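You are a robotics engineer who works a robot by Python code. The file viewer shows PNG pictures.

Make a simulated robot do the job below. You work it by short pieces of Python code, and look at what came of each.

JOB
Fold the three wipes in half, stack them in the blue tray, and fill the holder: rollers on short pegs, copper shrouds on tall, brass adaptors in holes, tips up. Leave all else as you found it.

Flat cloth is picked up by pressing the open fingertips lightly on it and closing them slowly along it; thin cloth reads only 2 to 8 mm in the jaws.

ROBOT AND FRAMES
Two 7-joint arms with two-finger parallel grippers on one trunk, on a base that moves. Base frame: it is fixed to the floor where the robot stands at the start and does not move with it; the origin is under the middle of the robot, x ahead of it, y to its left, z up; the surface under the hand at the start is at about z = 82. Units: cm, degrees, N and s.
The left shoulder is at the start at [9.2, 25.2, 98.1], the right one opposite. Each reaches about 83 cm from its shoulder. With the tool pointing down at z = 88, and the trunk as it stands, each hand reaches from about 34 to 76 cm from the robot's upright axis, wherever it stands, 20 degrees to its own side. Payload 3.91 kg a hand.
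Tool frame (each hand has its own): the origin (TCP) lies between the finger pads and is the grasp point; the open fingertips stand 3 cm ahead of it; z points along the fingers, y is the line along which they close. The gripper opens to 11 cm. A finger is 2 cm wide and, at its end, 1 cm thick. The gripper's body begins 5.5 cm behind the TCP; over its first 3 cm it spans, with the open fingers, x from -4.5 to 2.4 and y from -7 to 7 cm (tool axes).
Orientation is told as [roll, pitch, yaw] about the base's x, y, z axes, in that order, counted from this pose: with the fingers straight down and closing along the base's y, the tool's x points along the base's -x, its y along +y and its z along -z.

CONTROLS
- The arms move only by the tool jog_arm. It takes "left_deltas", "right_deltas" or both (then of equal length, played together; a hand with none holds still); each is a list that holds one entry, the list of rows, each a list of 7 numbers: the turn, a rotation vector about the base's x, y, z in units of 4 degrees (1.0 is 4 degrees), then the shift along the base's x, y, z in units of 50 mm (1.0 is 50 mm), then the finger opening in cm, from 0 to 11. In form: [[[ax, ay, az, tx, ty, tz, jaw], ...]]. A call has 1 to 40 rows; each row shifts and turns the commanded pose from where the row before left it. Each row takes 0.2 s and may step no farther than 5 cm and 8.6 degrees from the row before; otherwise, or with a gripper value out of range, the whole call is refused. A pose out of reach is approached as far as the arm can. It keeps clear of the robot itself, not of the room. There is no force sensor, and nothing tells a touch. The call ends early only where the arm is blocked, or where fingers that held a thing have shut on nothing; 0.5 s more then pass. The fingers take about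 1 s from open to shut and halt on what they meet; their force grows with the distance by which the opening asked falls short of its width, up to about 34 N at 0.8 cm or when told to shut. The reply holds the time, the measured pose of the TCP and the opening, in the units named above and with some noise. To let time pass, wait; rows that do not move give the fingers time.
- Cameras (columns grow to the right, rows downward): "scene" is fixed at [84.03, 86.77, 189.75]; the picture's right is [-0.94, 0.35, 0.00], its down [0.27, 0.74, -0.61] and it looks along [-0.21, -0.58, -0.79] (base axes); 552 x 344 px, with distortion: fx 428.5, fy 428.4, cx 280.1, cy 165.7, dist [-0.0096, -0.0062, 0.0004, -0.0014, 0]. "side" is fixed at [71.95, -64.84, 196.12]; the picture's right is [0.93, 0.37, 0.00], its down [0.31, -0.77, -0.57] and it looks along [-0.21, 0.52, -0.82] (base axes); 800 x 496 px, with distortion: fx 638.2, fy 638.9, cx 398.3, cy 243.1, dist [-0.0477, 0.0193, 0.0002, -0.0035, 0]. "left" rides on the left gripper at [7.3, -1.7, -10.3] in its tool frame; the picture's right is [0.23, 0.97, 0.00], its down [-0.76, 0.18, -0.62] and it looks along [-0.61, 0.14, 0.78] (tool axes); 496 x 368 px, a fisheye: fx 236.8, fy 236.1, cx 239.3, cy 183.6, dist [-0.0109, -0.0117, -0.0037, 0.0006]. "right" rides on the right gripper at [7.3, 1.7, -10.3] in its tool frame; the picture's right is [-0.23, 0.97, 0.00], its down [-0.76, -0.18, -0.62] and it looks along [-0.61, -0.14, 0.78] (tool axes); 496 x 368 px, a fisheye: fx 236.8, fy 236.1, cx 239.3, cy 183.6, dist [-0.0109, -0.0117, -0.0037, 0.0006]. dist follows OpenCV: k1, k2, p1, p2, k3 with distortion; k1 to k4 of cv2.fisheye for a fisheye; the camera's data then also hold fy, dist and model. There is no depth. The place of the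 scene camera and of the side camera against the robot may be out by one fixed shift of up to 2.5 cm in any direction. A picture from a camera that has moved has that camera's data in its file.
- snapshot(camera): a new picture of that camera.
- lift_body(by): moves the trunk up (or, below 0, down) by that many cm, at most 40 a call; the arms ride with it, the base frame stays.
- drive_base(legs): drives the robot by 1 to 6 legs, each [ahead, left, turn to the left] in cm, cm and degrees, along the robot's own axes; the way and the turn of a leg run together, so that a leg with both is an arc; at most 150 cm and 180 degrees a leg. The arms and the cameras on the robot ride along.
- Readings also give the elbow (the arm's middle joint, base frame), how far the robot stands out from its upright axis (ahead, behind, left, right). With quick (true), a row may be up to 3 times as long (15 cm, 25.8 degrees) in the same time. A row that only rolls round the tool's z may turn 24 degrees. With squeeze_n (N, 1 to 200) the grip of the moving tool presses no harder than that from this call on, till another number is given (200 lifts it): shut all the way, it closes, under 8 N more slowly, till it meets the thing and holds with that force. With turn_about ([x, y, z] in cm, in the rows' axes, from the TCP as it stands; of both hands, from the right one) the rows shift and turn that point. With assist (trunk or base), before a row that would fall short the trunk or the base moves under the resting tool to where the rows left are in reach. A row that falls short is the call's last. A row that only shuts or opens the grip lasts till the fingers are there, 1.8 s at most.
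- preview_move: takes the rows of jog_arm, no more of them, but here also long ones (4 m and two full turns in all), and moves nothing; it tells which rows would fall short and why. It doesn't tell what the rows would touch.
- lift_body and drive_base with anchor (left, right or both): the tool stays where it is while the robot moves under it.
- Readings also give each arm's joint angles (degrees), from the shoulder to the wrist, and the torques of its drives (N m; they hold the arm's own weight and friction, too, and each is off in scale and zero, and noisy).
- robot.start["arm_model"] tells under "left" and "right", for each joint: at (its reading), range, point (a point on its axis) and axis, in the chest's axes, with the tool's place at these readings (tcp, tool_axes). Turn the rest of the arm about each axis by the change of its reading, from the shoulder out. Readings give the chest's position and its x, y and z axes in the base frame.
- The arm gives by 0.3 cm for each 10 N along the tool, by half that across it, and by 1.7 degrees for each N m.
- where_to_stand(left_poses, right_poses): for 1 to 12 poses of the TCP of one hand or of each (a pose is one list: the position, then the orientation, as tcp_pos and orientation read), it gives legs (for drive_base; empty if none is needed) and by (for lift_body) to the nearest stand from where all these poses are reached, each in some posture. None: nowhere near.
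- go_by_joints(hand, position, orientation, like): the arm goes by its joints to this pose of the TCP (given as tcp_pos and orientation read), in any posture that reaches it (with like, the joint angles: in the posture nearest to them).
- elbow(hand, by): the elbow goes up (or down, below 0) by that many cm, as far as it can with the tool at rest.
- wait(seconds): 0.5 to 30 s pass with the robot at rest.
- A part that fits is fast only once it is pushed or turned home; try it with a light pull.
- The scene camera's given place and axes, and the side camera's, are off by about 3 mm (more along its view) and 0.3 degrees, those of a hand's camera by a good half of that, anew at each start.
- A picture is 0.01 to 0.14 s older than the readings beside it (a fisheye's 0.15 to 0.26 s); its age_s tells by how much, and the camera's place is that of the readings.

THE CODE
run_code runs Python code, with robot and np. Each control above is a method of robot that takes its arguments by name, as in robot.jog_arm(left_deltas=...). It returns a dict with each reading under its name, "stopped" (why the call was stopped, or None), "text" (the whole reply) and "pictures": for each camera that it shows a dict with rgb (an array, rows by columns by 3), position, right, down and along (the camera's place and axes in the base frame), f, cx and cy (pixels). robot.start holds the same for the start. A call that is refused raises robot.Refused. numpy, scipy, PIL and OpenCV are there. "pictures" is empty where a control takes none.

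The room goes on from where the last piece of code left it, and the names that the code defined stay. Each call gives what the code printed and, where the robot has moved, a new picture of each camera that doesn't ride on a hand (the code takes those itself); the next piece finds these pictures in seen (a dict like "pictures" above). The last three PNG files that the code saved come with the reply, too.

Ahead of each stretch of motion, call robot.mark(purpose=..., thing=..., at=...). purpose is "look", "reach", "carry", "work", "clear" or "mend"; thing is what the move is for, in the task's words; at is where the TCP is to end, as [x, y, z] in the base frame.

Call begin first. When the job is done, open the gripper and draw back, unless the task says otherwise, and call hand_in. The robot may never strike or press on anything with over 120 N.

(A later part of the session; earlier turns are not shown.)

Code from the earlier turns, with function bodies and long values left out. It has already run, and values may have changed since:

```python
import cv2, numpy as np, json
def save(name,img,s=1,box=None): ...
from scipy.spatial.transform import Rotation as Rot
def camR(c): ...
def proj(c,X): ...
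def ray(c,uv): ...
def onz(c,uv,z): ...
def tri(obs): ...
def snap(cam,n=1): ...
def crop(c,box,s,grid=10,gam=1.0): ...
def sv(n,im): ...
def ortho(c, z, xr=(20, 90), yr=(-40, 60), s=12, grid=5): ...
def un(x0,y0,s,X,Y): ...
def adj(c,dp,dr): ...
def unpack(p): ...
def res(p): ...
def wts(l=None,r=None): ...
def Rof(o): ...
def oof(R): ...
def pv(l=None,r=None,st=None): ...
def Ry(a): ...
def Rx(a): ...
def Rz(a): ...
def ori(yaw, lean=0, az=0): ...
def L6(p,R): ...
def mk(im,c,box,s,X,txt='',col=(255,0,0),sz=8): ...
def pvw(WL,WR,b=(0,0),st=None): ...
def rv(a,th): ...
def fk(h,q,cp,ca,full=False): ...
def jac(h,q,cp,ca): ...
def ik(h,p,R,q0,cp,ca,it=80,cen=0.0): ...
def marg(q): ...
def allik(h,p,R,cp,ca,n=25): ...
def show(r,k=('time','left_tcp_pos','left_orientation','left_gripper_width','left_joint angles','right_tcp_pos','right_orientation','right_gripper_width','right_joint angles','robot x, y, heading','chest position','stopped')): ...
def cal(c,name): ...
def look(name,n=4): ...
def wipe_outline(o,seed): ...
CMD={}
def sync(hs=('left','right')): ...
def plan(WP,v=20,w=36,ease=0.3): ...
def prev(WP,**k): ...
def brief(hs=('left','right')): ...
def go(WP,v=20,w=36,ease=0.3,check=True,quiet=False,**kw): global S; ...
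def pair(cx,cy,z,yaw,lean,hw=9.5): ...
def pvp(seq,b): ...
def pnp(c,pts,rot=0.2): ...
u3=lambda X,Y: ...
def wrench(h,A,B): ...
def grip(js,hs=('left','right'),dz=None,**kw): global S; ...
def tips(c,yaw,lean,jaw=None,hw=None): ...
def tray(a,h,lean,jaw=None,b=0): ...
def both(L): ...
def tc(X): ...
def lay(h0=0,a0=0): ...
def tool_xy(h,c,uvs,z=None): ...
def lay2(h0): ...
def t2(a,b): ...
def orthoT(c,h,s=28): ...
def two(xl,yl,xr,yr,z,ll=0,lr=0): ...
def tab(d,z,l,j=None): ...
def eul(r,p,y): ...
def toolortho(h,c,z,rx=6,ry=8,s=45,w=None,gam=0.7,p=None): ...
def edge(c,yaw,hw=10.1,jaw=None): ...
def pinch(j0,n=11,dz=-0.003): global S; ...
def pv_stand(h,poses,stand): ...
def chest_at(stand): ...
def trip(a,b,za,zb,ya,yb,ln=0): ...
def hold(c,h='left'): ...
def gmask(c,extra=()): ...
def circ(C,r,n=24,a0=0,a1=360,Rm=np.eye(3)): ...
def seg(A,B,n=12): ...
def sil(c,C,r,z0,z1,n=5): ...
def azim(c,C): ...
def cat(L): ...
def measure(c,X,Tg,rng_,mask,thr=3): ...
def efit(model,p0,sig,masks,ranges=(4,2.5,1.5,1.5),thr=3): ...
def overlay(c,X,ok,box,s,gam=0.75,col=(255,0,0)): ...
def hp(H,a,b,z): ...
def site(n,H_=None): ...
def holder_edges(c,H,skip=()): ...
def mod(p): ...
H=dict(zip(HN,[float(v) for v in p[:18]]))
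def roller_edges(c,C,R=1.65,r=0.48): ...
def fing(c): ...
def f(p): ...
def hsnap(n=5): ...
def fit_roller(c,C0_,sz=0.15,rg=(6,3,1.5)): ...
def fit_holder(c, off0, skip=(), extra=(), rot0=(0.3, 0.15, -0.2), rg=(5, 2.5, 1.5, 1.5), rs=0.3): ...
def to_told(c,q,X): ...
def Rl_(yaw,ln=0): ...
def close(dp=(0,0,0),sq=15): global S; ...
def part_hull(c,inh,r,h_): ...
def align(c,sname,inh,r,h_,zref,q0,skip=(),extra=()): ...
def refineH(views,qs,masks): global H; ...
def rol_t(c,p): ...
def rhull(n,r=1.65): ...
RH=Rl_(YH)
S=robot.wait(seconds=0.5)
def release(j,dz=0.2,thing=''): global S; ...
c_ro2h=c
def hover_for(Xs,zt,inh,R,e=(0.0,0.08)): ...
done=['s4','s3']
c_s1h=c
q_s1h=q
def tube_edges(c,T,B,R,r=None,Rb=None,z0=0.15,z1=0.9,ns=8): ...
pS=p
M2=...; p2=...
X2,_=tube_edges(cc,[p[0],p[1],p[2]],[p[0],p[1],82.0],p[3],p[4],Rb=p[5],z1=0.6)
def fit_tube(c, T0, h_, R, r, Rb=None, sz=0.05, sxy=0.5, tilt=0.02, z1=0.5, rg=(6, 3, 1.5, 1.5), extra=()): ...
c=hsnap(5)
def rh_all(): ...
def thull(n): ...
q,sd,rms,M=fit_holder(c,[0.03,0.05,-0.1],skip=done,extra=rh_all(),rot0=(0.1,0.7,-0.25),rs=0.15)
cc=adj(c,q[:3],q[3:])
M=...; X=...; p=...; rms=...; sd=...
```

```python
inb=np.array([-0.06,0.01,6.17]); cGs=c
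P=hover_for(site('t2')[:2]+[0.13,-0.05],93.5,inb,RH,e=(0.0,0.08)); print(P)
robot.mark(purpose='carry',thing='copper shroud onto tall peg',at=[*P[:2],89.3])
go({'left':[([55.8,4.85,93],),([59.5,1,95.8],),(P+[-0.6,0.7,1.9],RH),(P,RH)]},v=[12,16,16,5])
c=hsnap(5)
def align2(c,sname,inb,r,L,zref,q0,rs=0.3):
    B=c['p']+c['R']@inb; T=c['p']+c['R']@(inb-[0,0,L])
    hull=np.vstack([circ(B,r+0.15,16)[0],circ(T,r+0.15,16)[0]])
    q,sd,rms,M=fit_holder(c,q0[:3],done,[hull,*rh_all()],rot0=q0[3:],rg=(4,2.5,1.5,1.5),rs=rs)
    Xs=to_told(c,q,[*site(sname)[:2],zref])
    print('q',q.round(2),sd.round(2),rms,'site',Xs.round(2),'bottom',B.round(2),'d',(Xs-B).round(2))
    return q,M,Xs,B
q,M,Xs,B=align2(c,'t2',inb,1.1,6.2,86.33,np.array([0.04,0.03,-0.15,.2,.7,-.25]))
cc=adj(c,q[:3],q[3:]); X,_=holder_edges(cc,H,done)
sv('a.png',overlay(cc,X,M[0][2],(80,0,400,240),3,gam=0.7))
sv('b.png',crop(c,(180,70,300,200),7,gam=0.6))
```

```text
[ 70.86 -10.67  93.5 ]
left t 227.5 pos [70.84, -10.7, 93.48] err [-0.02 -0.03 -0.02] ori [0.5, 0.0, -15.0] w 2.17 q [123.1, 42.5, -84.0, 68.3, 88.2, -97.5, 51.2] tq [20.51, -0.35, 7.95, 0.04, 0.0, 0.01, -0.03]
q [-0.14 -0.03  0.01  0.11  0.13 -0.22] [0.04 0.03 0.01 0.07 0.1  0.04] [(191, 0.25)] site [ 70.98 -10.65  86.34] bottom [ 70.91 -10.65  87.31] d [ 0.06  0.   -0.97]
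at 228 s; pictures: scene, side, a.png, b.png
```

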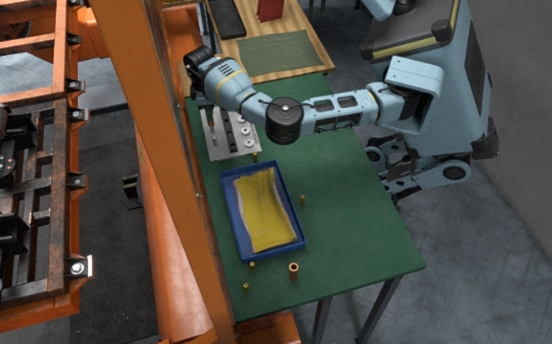

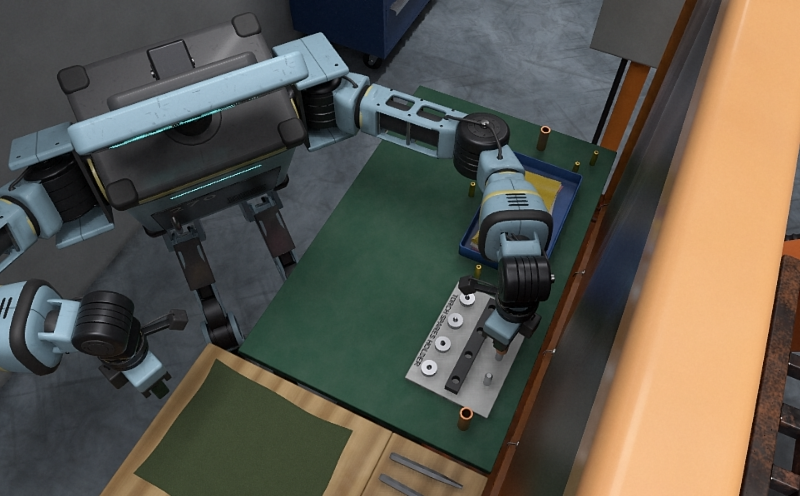

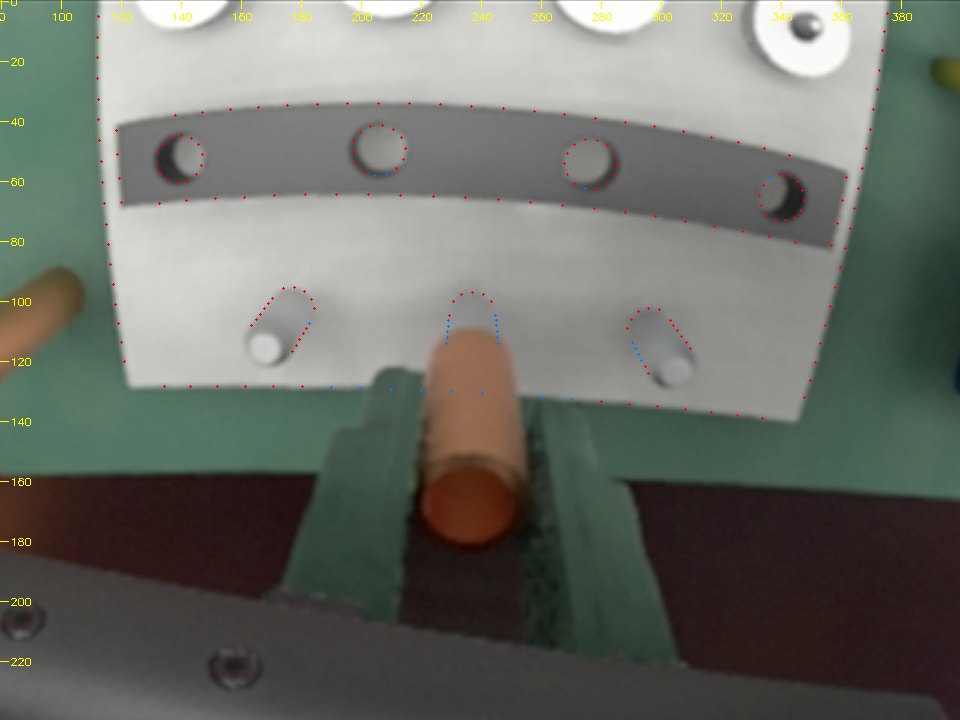

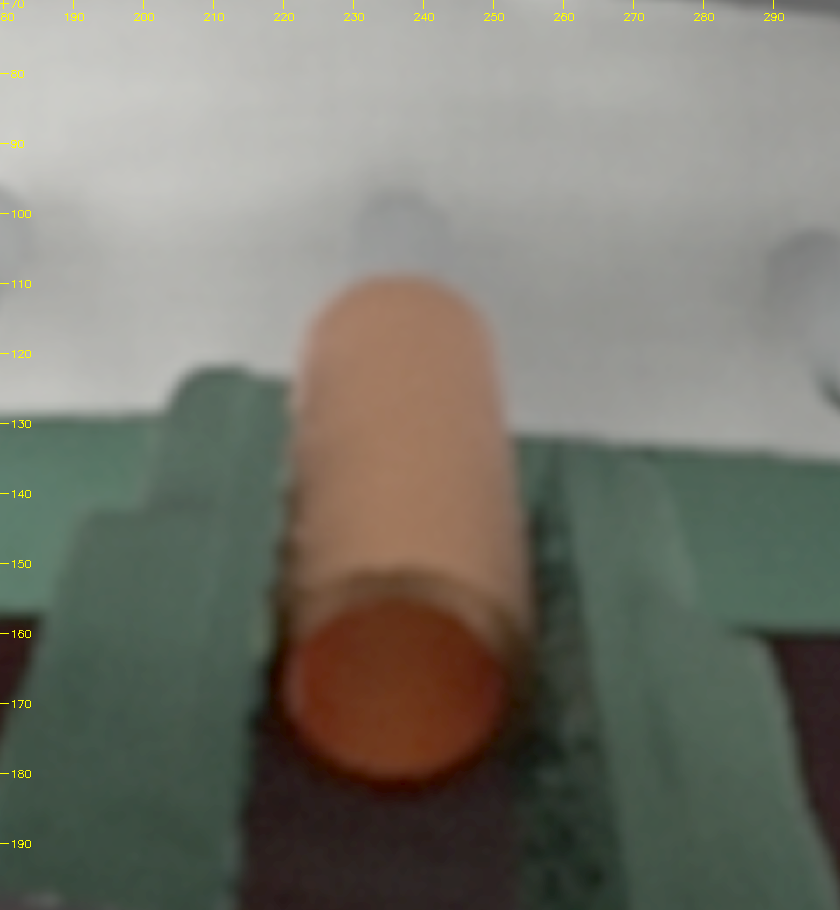

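```python
c_t2h=c;q_t2h=q;S0=S
P=CMD['left'][0]+[0.03,0,0]
go({'left':[([*P[:2],93.0],),([*P[:2],91.3],)]},v=[3,2.5])
F=wrench('left',S0,S); print(F)
e=np.array(S['left_tcp_pos'])-CMD['left'][0]
c=hsnap(3); sv('a.png',crop(c,(180,70,300,200),7,gam=0.6))
if e[2]<0.1 and np.abs(F[0]).max()<3.5:
    go({'left':[([*P[:2],89.25],)]},v=3); print(wrench('left',S0,S))
c=hsnap(3)
sv('b.png',crop(c,(180,70,300,200),7,gam=0.6))
```

```text
left t 229.1 pos [70.85, -10.7, 91.25] err [-0.04 -0.03 -0.05] ori [0.5, 0.0, -15.0] w 2.17 q [120.7, 42.8, -84.1, 68.8, 87.2, -95.4, 51.3] tq [20.16, 0.69, 7.78, 0.25, -0.06, 0.09, -0.09]
(array([ 0.3, -1.7,  0.1]), array([-0.35,  1.04, -0.17,  0.21, -0.06,  0.08, -0.06]))
left t 230.5 pos [70.82, -10.66, 89.53] err [-0.07  0.01  0.28] ori [0.4, -0.1, -15.0] w 2.17 q [119.6, 43.0, -85.7, 69.1, 87.4, -92.8, 51.4] tq [17.1, 0.01, 5.85, -0.08, 0.05, 0.07, -0.07]
(array([-0.1, -0.6,  6.2]), array([-3.41,  0.36, -2.1 , -0.12,  0.05,  0.06, -0.04]))
at 231 s; pictures: scene, side, a.png, b.png
```

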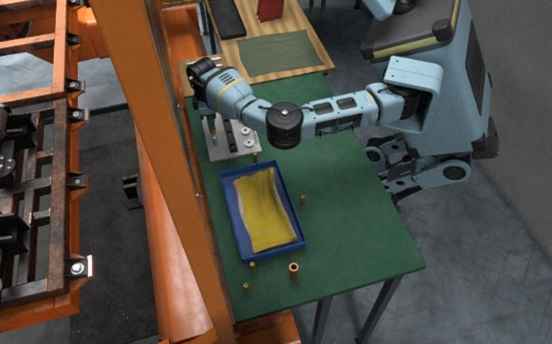

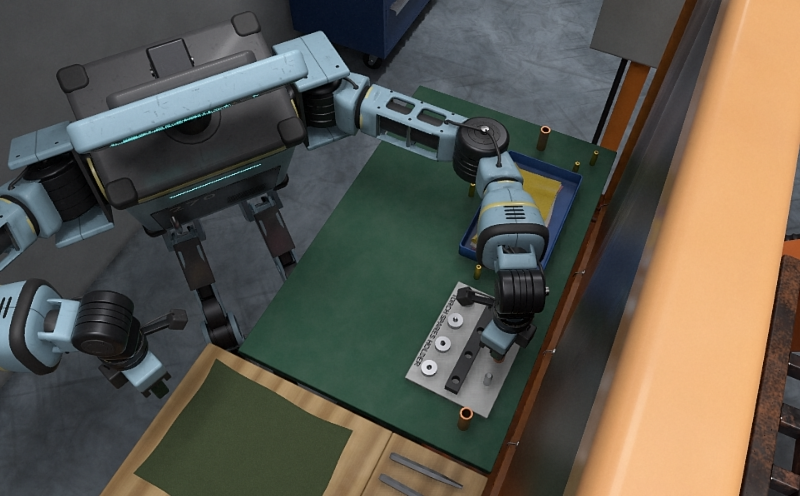

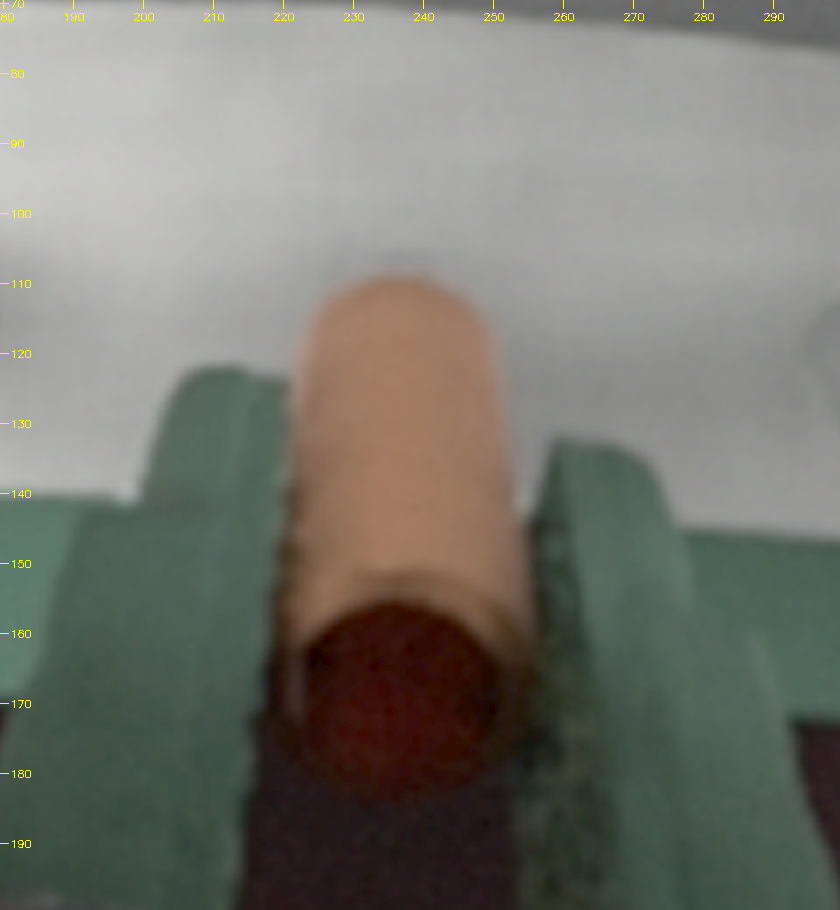

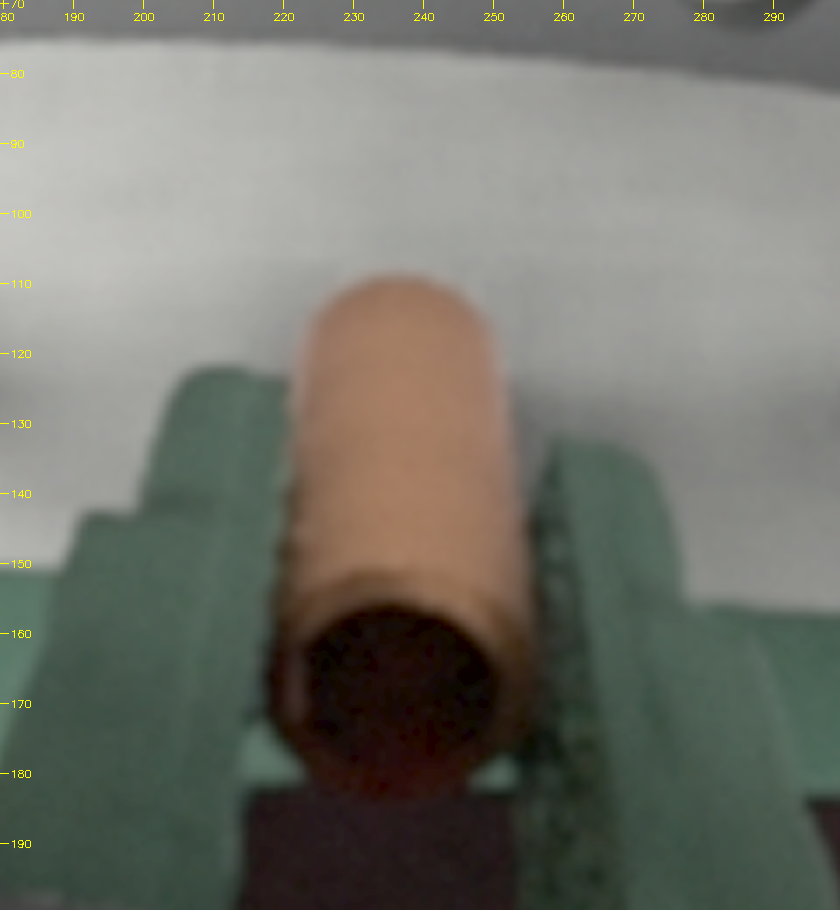

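```python
print(pv([[70.85,-10.7,93.5,RH],[69.8,-18,94.2,RH],[68.9,-25.1,92.6,RH],[68.9,-25.1,88.4,RH],[68.9,-25.1,93.5,RH],[69.8,-20,95,RH],[70.3,-16.3,93.4,RH],[70.3,-16.3,89.3,RH]]))
cc=adj(c_t2h,q_t2h[:3],q_t2h[3:])
p,sd,rms,M,X=fit_tube(cc,[68.72,-25.12,88.2],6.2,1.10,0.77,sz=0.05,tilt=0.02)
print(p.round(2),sd.round(2),rms,to_told(c_t2h,q_t2h,p[:3]).round(2))
sv('a.png',overlay(cc,X,M[0][2],(20,70,130,170),8,gam=0.7))
print(S['left_joint angles'], [j['range'] for j in robot.start['arm_model']['left']['joints']] if 'joints' in robot.start['arm_model']['left'] else robot.start['arm_model']['left'])
```

```text
every row is in reach
[ 68.69 -25.09  88.11   0.03  -0.02] [0.01 0.03 0.04 0.01 0.02] [(62, 0.23)] [ 68.92 -25.07  88.14]
[119.6, 43.0, -85.7, 69.1, 87.4, -92.8, 51.4] {'at': [19.98, 126.89, 42.59, 110.42, 129.96, -94.62, 41.6], 'range': [[-66.0, 170.0], [-23.0, 147.0], [-147.0, 147.0], [2.0, 144.0], [-164.0, 164.0], [-115.0, 115.0], [-172.0, 172.0]], 'point': [[2.0, 18.2, 0.0], [2.0, 25.2, 0.0], [-0.05, 33.19, 5.63], [-3.3, 50.6, 21.05], [2.02, 45.94, 28.51], [13.44, 32.15, 39.28], [16.77, 32.16, 34.9]], 'axis': [[0.0, -1.0, 0.0], [0.9398, 0.0, 0.3417], [0.2051, -0.7998, -0.5641], [0.8372, 0.4419, -0.3221], [-0.5466, 0.6598, -0.5157], [-0.5259, -0.7497, -0.4017], [-0.6055, -0.0017, 0.7959]], 'slides': [False, False, False, False, False, False, False], 'tcp': [24.95, 32.19, 24.16], 'tool_axes': [[-0.7958, -0.0028, -0.6055], [-0.0033, 1.0, -0.0004], [0.6055, 0.0017, -0.7959]]}
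at 231 s; pictures: scene, side, a.png
```

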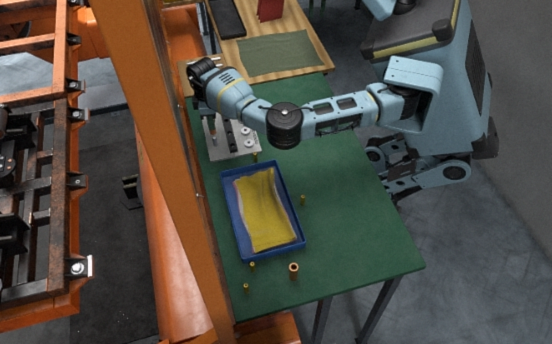

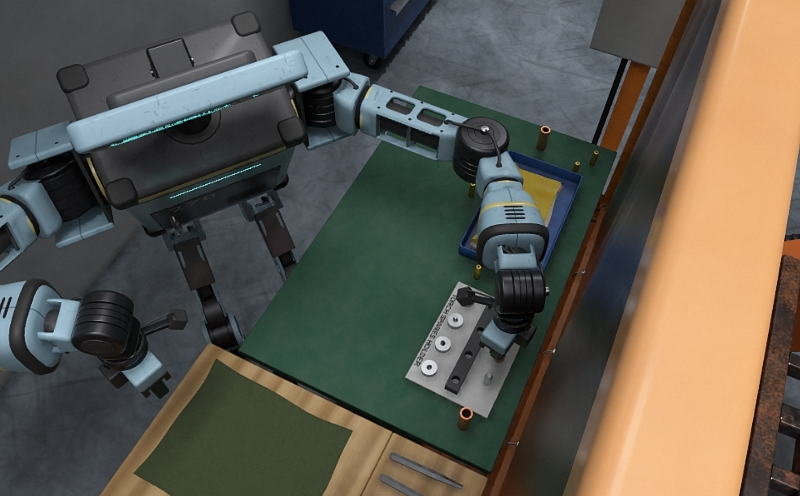

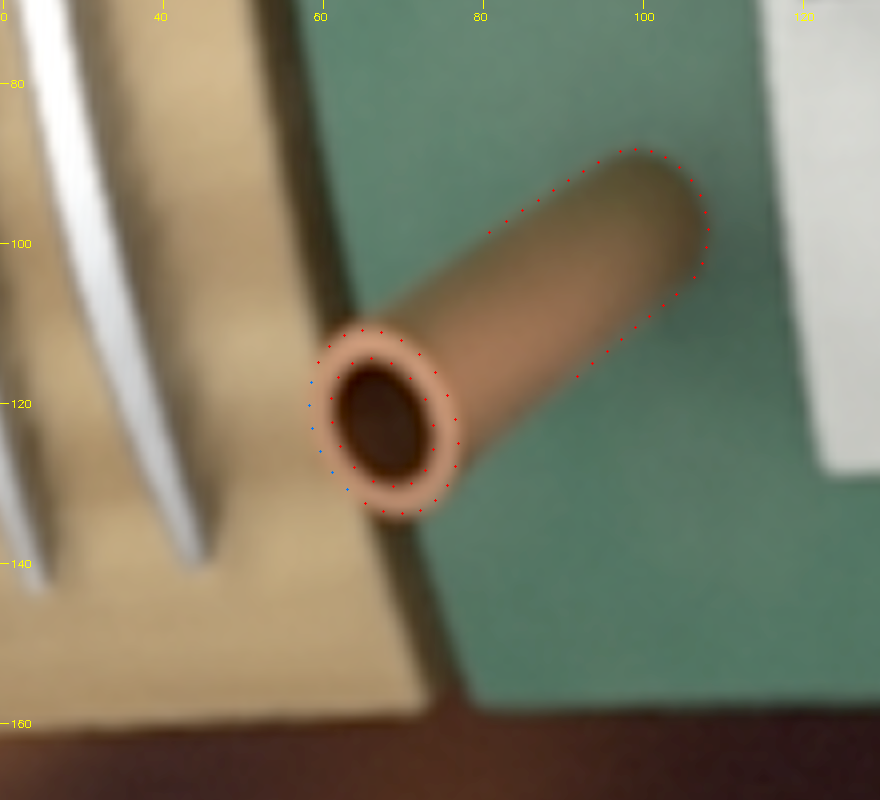

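```python
release(3.8,0.3,'copper shroud on tall peg'); done.append('t2')
robot.mark(purpose='reach',thing='second copper shroud',at=[68.9,-25.1,88.45])
go({'left':[([70.87,-10.75,93.4],RH,3.8),([69.9,-17.5,95],RH,4.1),([68.95,-24.8,92.6],RH,4.2),([68.9,-25.05,88.5],RH,4.2)]},v=[11,17,17,7])
c=hsnap(4)
p,sd,rms,M,X=fit_tube(c,[68.9,-25.1,88.3],6.2,1.10,0.77,sz=0.1,tilt=0.05)
print(p.round(2),sd.round(2),rms)
sv('b.png',overlay(c,X,M[0][2],(180,100,300,230),7,gam=0.6))
sv('a.png',crop(c,(0,0,496,368),2,grid=50))
```

```text
left t 231.0 pos [70.83, -10.68, 89.48] err [-0.06 -0.01 -0.07] ori [0.4, -0.1, -15.0] w 3.77 q [119.6, 43.1, -85.6, 69.2, 87.4, -92.9, 51.5] tq [20.19, 0.81, 7.72, 0.05, -0.07, -0.05, -0.05]
left t 233.6 pos [68.81, -25.08, 88.49] err [-0.09 -0.03 -0.01] ori [0.4, -0.2, -15.0] w 4.08 q [120.2, 13.5, -86.6, 32.9, 86.4, -90.9, 44.8] tq [23.03, 0.48, 4.32, 0.26, 0.04, 0.02, -0.06]
[ 68.83 -25.08  88.21   0.01   0.  ] [0.02 0.01 0.04 0.02 0.01] [(57, 0.23)]
at 234 s; pictures: scene, side, b.png, a.png
```

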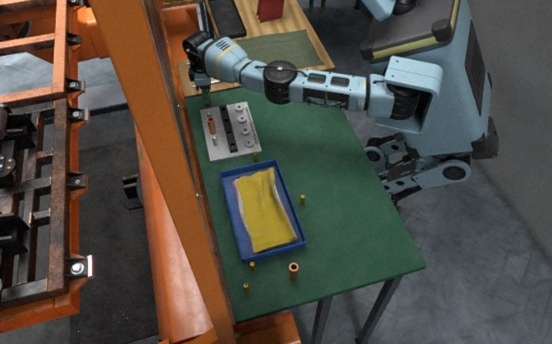

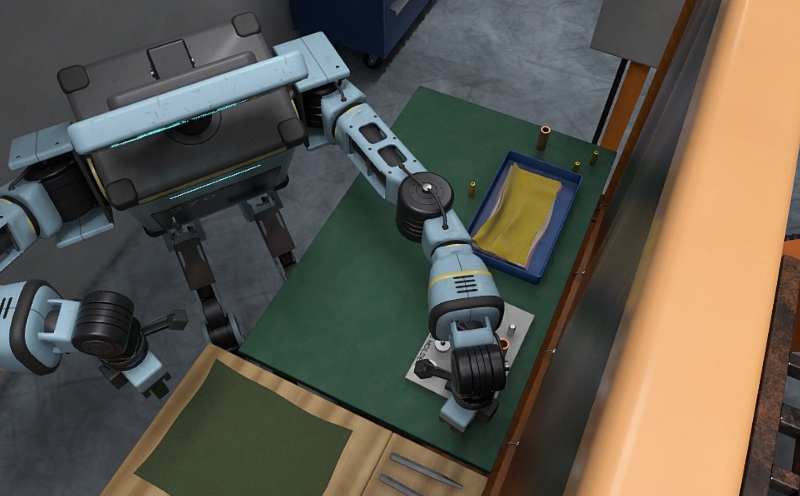

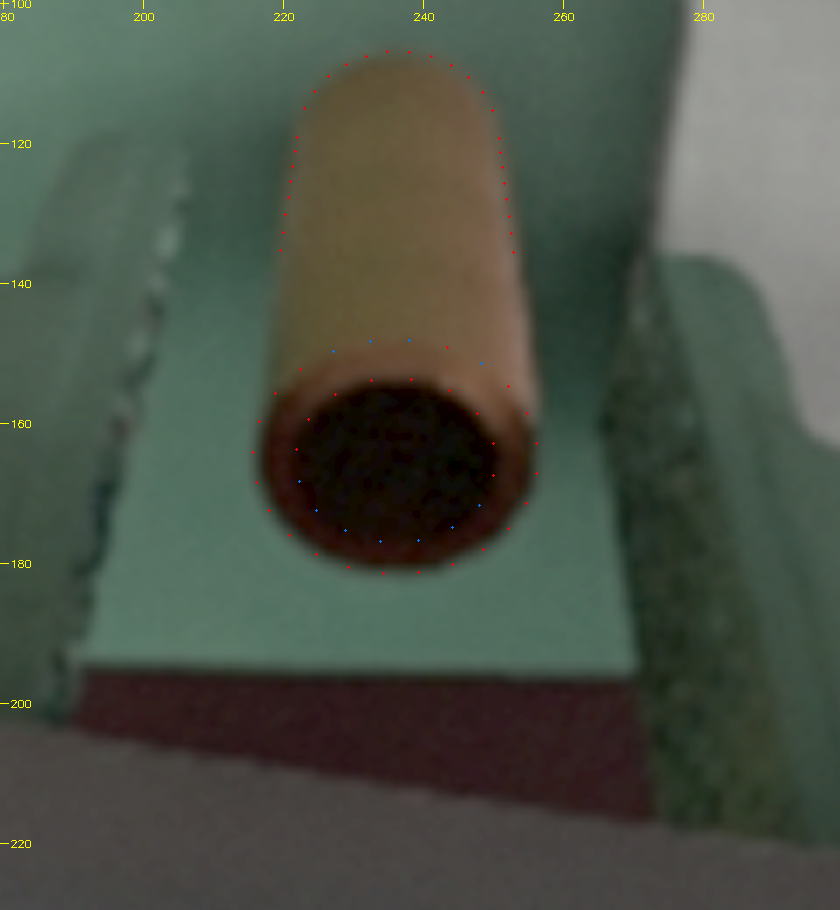

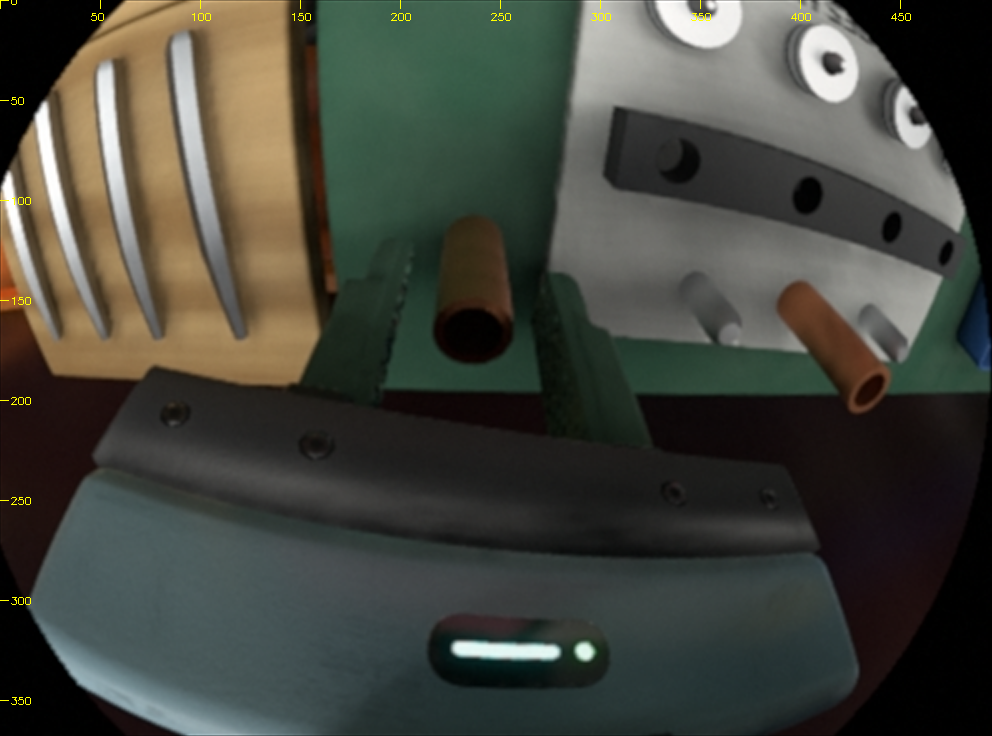

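```python
close(np.zeros(3),15)
c=hsnap(5)
def inhand_tube(c,inb0,L,R,r,Rb=None,z1=0.5,st=0.15):
    # in tool frame; depth of the bottom fixed
    def m(p):
        B=c['p']+c['R']@np.array([p[0],p[1],inb0[2]]);T=c['p']+c['R']@np.array([p[0]+p[2],p[1]+p[3],inb0[2]-L])
        return [(c,*tube_edges(c,T,B,R,r,Rb=Rb,z1=z1))]
    p,sd,rms,M=efit(m,[inb0[0],inb0[1],0,0],[.4,.1,st,.05],[gmask(c)],(5,3,1.5,1.5))
    return p,sd,rms,M,m(p)[0][1]
for k in(cGs,c_t2h,c):
    p,sd,rms,M,X=inhand_tube(k,[-0.06,0.01,6.17],6.2,1.1,0.77); print(p.round(2),sd.round(2),rms)
sv('b.png',overlay(c,X,M[0][2],(180,100,300,230),7,gam=0.6))
inb=np.array([p[0],p[1],6.17])
if 2.0<S['left_gripper_width']<2.4:
    P=hover_for(site('t3')[:2]+[0.15,0.0],93.5,inb,RH,e=(0.05,0.03)); print(P)
    robot.mark(purpose='carry',thing='second copper shroud onto tall peg',at=[*P[:2],89.5])
    go({'left':[([68.9,-24.8,92.8],),([69.5,-21,95.3],),(P+[-0.1,-0.5,1.4],RH),(P,RH)]},v=[11,13,12,5])
    c=hsnap(5)
    p,sd,rms,M,X=inhand_tube(c,inb,6.2,1.1,0.77); print(p.round(2),sd.round(2),rms); inb=np.array([p[0],p[1],6.17])
    q,M,Xs,B=align2(c,'t3',inb,1.1,6.2,86.33,q_t2h)
    cc=adj(c,q[:3],q[3:]); X,_=holder_edges(cc,H,done)
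    sv('a.png',overlay(cc,X,M[0][2],(120,0,440,240),3,gam=0.7))
```

```text
left t 235.0 pos [68.8, -25.08, 88.49] err [-0.1  -0.03 -0.01] ori [0.4, -0.2, -15.0] w 2.17 q [120.2, 13.5, -86.6, 33.0, 86.3, -90.9, 44.8] tq [23.3, 0.62, 4.46, 0.03, -0.03, 0.0, -0.08]
[-0.07  0.02  0.14 -0.02] [0.01 0.01 0.02 0.02] [(27, 0.24)]
[-0.09 -0.04  0.09  0.02] [0.01 0.01 0.01 0.02] [(30, 0.25)]
[ 0.04 -0.01  0.04  0.01] [0.01 0.01 0.01 0.02] [(26, 0.14)]
[ 70.45 -16.25  93.5 ]
left t 237.1 pos [70.4, -16.3, 93.5] err [-0.05 -0.05  0.  ] ori [0.4, 0.1, -15.0] w 2.17 q [123.4, 32.5, -84.7, 57.4, 87.8, -96.8, 50.3] tq [22.05, -0.6, 6.94, -0.27, -0.07, 0.07, -0.1]
[ 0.05 -0.01 -0.   -0.01] [0.01 0.01 0.02 0.02] [(28, 0.38)]
q [-0.11 -0.14 -0.1   0.41  0.01 -0.21] [0.04 0.03 0.02 0.08 0.12 0.04] [(171, 0.25)] site [ 70.33 -16.21  86.44] bottom [ 70.35 -16.25  87.33] d [-0.03  0.04 -0.89]
at 237 s; pictures: scene, side, b.png, a.png
```

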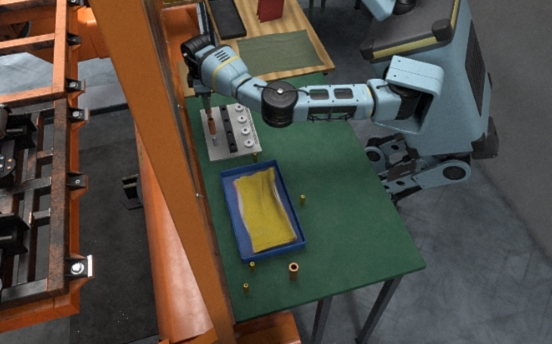

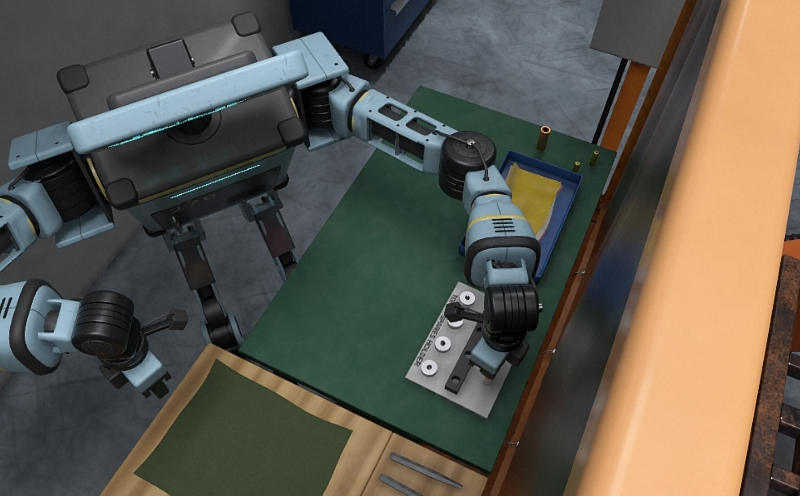

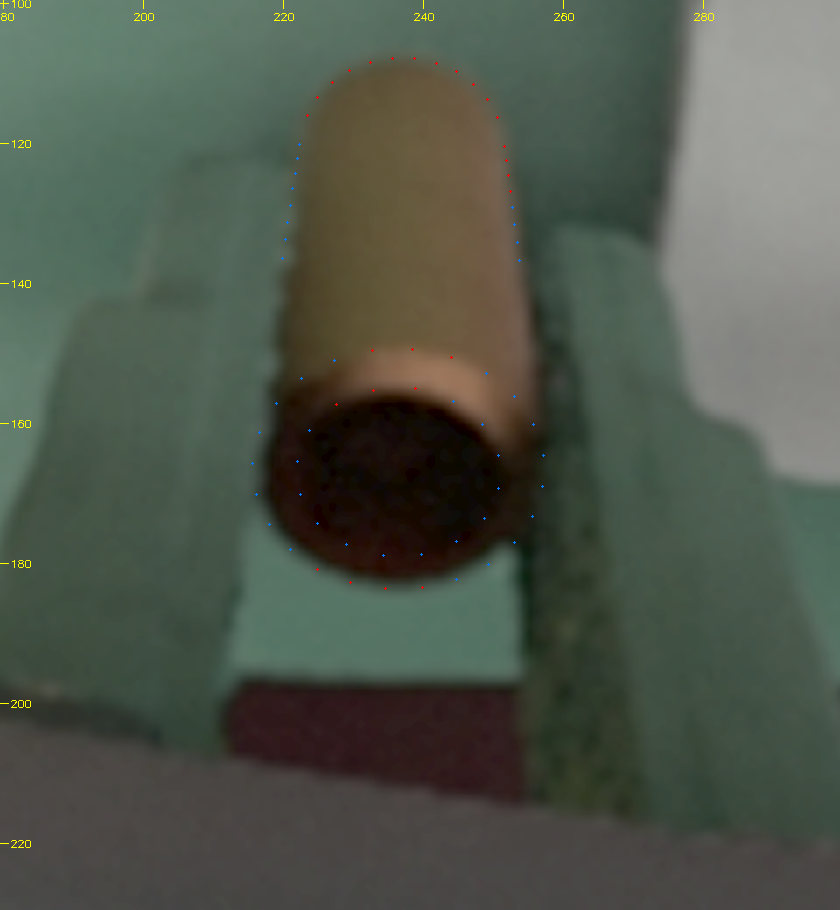

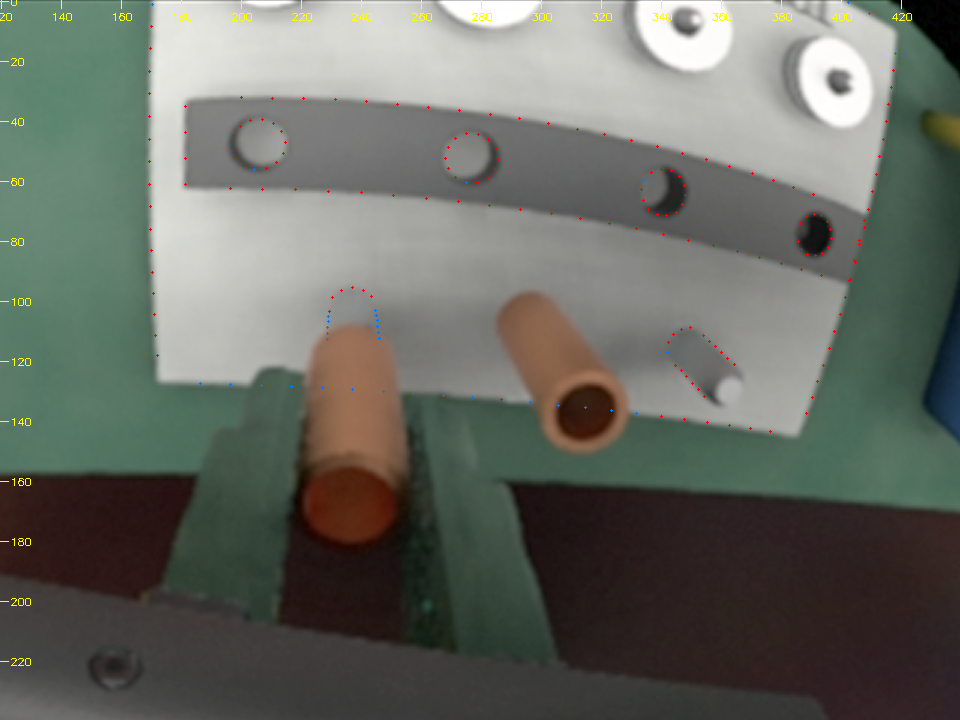

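```python
c_t3h=c;q_t3h=q;S0=S
P=CMD['left'][0]+[-0.04,0.04,0]
go({'left':[([*P[:2],93.0],),([*P[:2],91.3],)]},v=[3,2.5])
F=wrench('left',S0,S); print(F)
e=np.array(S['left_tcp_pos'])-CMD['left'][0]
if e[2]<0.1 and np.abs(F[0]).max()<3.5:
    go({'left':[([*P[:2],89.35],)]},v=3); print(wrench('left',S0,S))
c=hsnap(3)
sv('b.png',crop(c,(160,70,360,220),5,gam=0.6))
# shL from earlier hover picture
p,sd,rms,M,X=fit_tube(c_ro2h,[64.3,45.6,88.25],6.2,1.10,0.77,sz=0.1,tilt=0.05); print(p.round(2),sd.round(2),rms)
print(pv([[70.3,-16.3,94,RH],[69.8,-8,95.5,RH],[65,37,95,Rl_(-1)],[64.3,45.6,92.6,Rl_(0)],[64.3,45.6,88.3,Rl_(0)]]))
```

```text
left t 238.7 pos [70.34, -16.25, 91.33] err [-0.07 -0.04  0.03] ori [0.4, 0.1, -15.0] w 2.17 q [121.2, 32.9, -84.7, 58.3, 86.9, -94.9, 50.7] tq [21.34, -0.43, 6.95, -0.28, -0.1, 0.11, -0.11]
(array([-0.1, -0. ,  1. ]), array([-0.71,  0.17,  0.01, -0.01, -0.03,  0.04, -0.01]))
left t 240.2 pos [70.34, -16.24, 89.47] err [-0.07 -0.03  0.12] ori [0.4, -0.2, -15.0] w 2.17 q [119.4, 33.2, -84.6, 58.9, 86.0, -93.1, 51.0] tq [19.45, 0.06, 6.31, 0.51, 0.26, -0.13, -0.06]
(array([ 2.7, -2.4,  2.9]), array([-2.6 ,  0.66, -0.63,  0.78,  0.33, -0.2 ,  0.04]))
[64.32 45.58 88.15  0.02  0.04] [0.01 0.01 0.03 0.01 0.01] [(68, 0.12)]
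every row is in reach
at 240 s; pictures: scene, side, b.png
```

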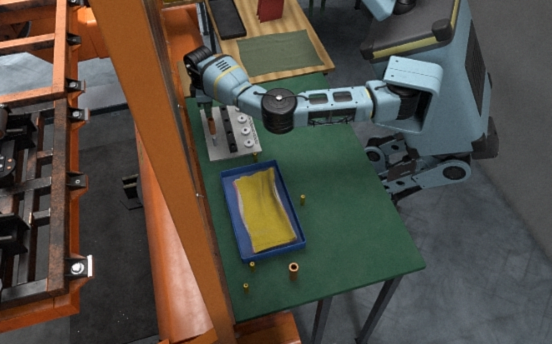

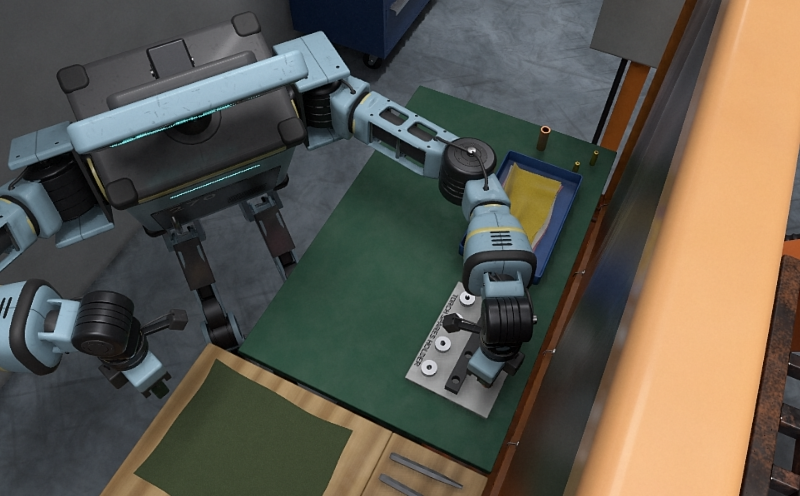

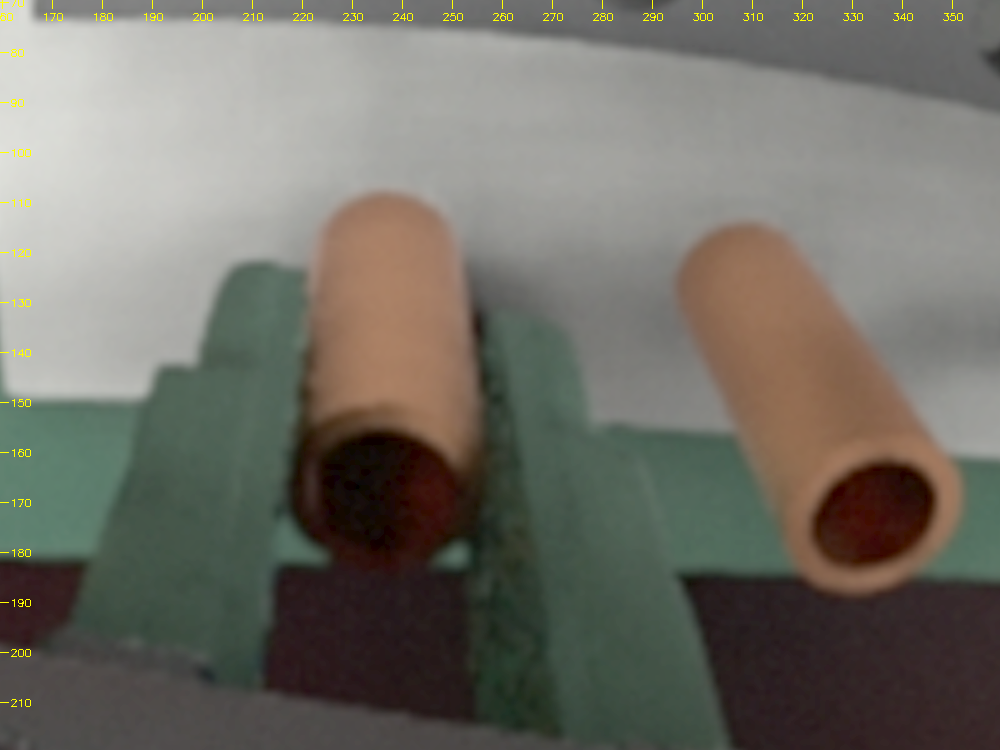

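```python
release(3.5,0.2,'second copper shroud on tall peg'); done.append('t3')
robot.mark(purpose='reach',thing='third copper shroud',at=[64.3,45.65,88.25])
go({'left':[([70.38,-16.15,93.6],RH,3.5),([69.7,-8,96],Rl_(-13),3.8),([65,37,95.3],Rl_(-1),4.2),([64.33,45.4,92.6],Rl_(0),4.2),([64.3,45.72,88.25],Rl_(0),4.2)]},v=[11,24,28,20,7])
c=hsnap(4)
p,sd,rms,M,X=fit_tube(c,[64.32,45.6,88.15],6.2,1.10,0.77,sz=0.1,tilt=0.05)
print(p.round(2),sd.round(2),rms)
sv('b.png',overlay(c,X,M[0][2],(180,100,300,230),7,gam=0.6))
sv('a.png',crop(c,(0,0,496,368),2,grid=50))
```

```text
left t 240.9 pos [70.34, -16.24, 89.54] err [-0.07 -0.03 -0.01] ori [0.4, -0.2, -15.0] w 3.48 q [119.4, 33.2, -84.6, 58.9, 86.0, -93.2, 51.0] tq [21.06, 0.38, 6.84, 0.32, -0.05, 0.08, -0.04]
left t 245.8 pos [64.27, 45.72, 88.23] err [-0.03  0.   -0.02] ori [0.5, 0.0, 0.0] w 4.08 q [124.3, 116.0, -92.2, 87.7, 88.2, -90.5, 12.1] tq [-0.94, -0.39, 8.21, 0.07, -0.01, 0.04, -0.06]
[64.29 45.72 87.95  0.01 -0.04] [0.02 0.01 0.03 0.02 0.01] [(67, 0.25)]
at 246 s; pictures: scene, side, b.png, a.png
```

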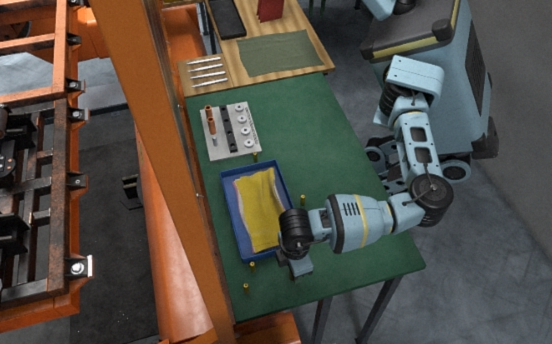

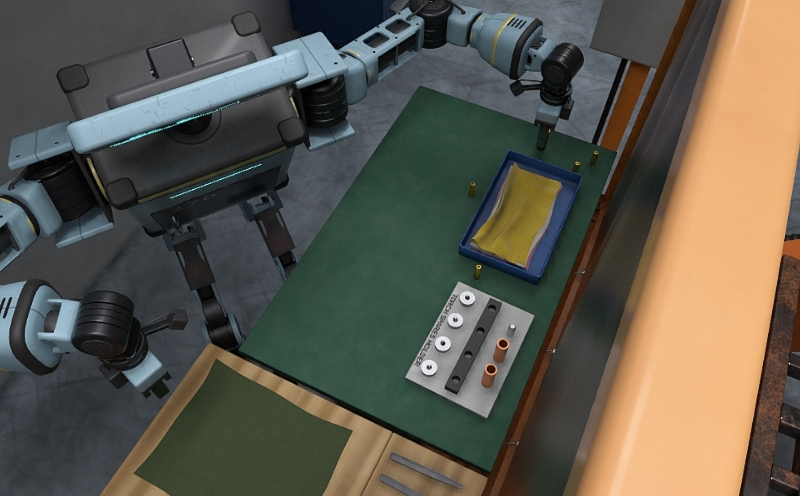

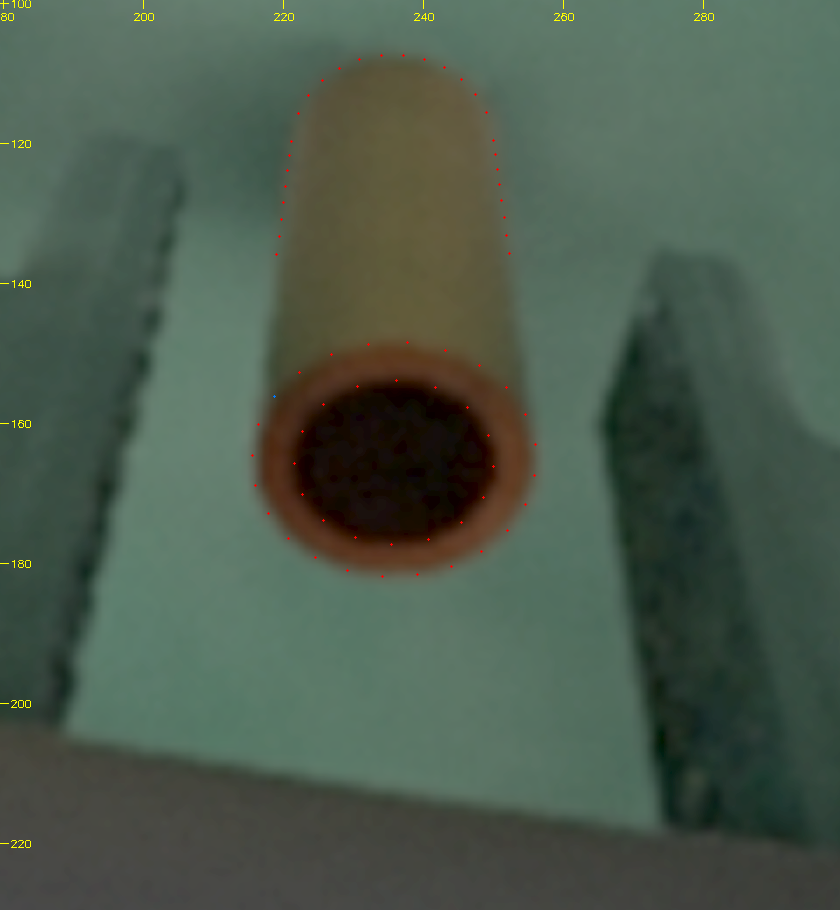

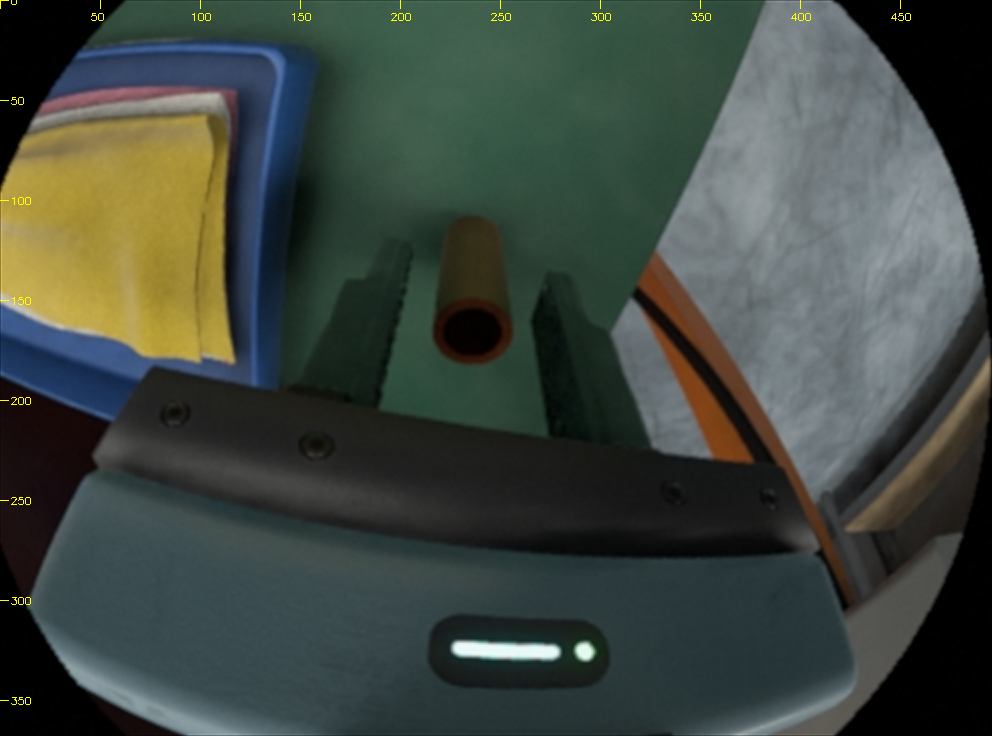

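```python
close(np.zeros(3),15)
c=hsnap(5)
p,sd,rms,M,X=inhand_tube(c,[0,0,6.17],6.2,1.1,0.77); print(p.round(2),sd.round(2),rms)
sv('b.png',overlay(c,X,M[0][2],(180,100,300,230),7,gam=0.6))
inb=np.array([p[0],p[1],6.17])
if 2.0<S['left_gripper_width']<2.4:
    P=hover_for(site('t1')[:2]+[0.16,0.02],93.5,inb,RH,e=(0.02,0.05)); print(P)
    robot.mark(purpose='carry',thing='third copper shroud onto tall peg',at=[*P[:2],89.5])
    go({'left':[([64.35,45.5,92.8],),([65.6,37,96],Rl_(-1)),([70.5,3,96.5],Rl_(-13)),(P+[-0.05,0.4,1.5],RH),(P,RH)]},v=[11,20,26,18,5])
    c=hsnap(5)
    p,sd,rms,M,X=inhand_tube(c,inb,6.2,1.1,0.77); print(p.round(2),sd.round(2),rms); inb=np.array([p[0],p[1],6.17])
    q,M,Xs,B=align2(c,'t1',inb,1.1,6.2,86.33,q_t2h)
    cc=adj(c,q[:3],q[3:]); X,_=holder_edges(cc,H,done)
    sv('a.png',overlay(cc,X,M[0][2],(40,0,380,240),3,gam=0.7))
```

```text
left t 247.4 pos [64.26, 45.7, 88.26] err [-0.04 -0.02  0.01] ori [0.5, 0.0, -0.1] w 2.08 q [124.3, 116.0, -92.2, 87.7, 88.2, -90.5, 12.1] tq [-0.68, -0.52, 8.07, -0.23, -0.09, 0.01, -0.06]
[-0.03 -0.    0.02 -0.01] [0.01 0.01 0.02 0.02] [(30, 0.23)]
[71.52 -5.05 93.5 ]
left t 251.5 pos [71.45, -5.08, 93.54] err [-0.07 -0.03  0.04] ori [0.4, 0.2, -15.0] w 2.08 q [123.6, 51.4, -84.2, 75.4, 89.3, -97.9, 49.5] tq [18.35, -0.21, 8.14, -0.38, -0.03, 0.04, -0.1]
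[-0.03 -0.04  0.03  0.  ] [0.01 0.01 0.02 0.02] [(25, 0.26)]
q [-0.17 -0.02 -0.07  0.03 -0.11 -0.21] [0.05 0.04 0.02 0.1  0.15 0.04] [(147, 0.28)] site [71.52 -5.06 86.38] bottom [71.46 -5.08 87.37] d [ 0.07  0.02 -0.99]
at 252 s; pictures: scene, side, b.png, a.png
```

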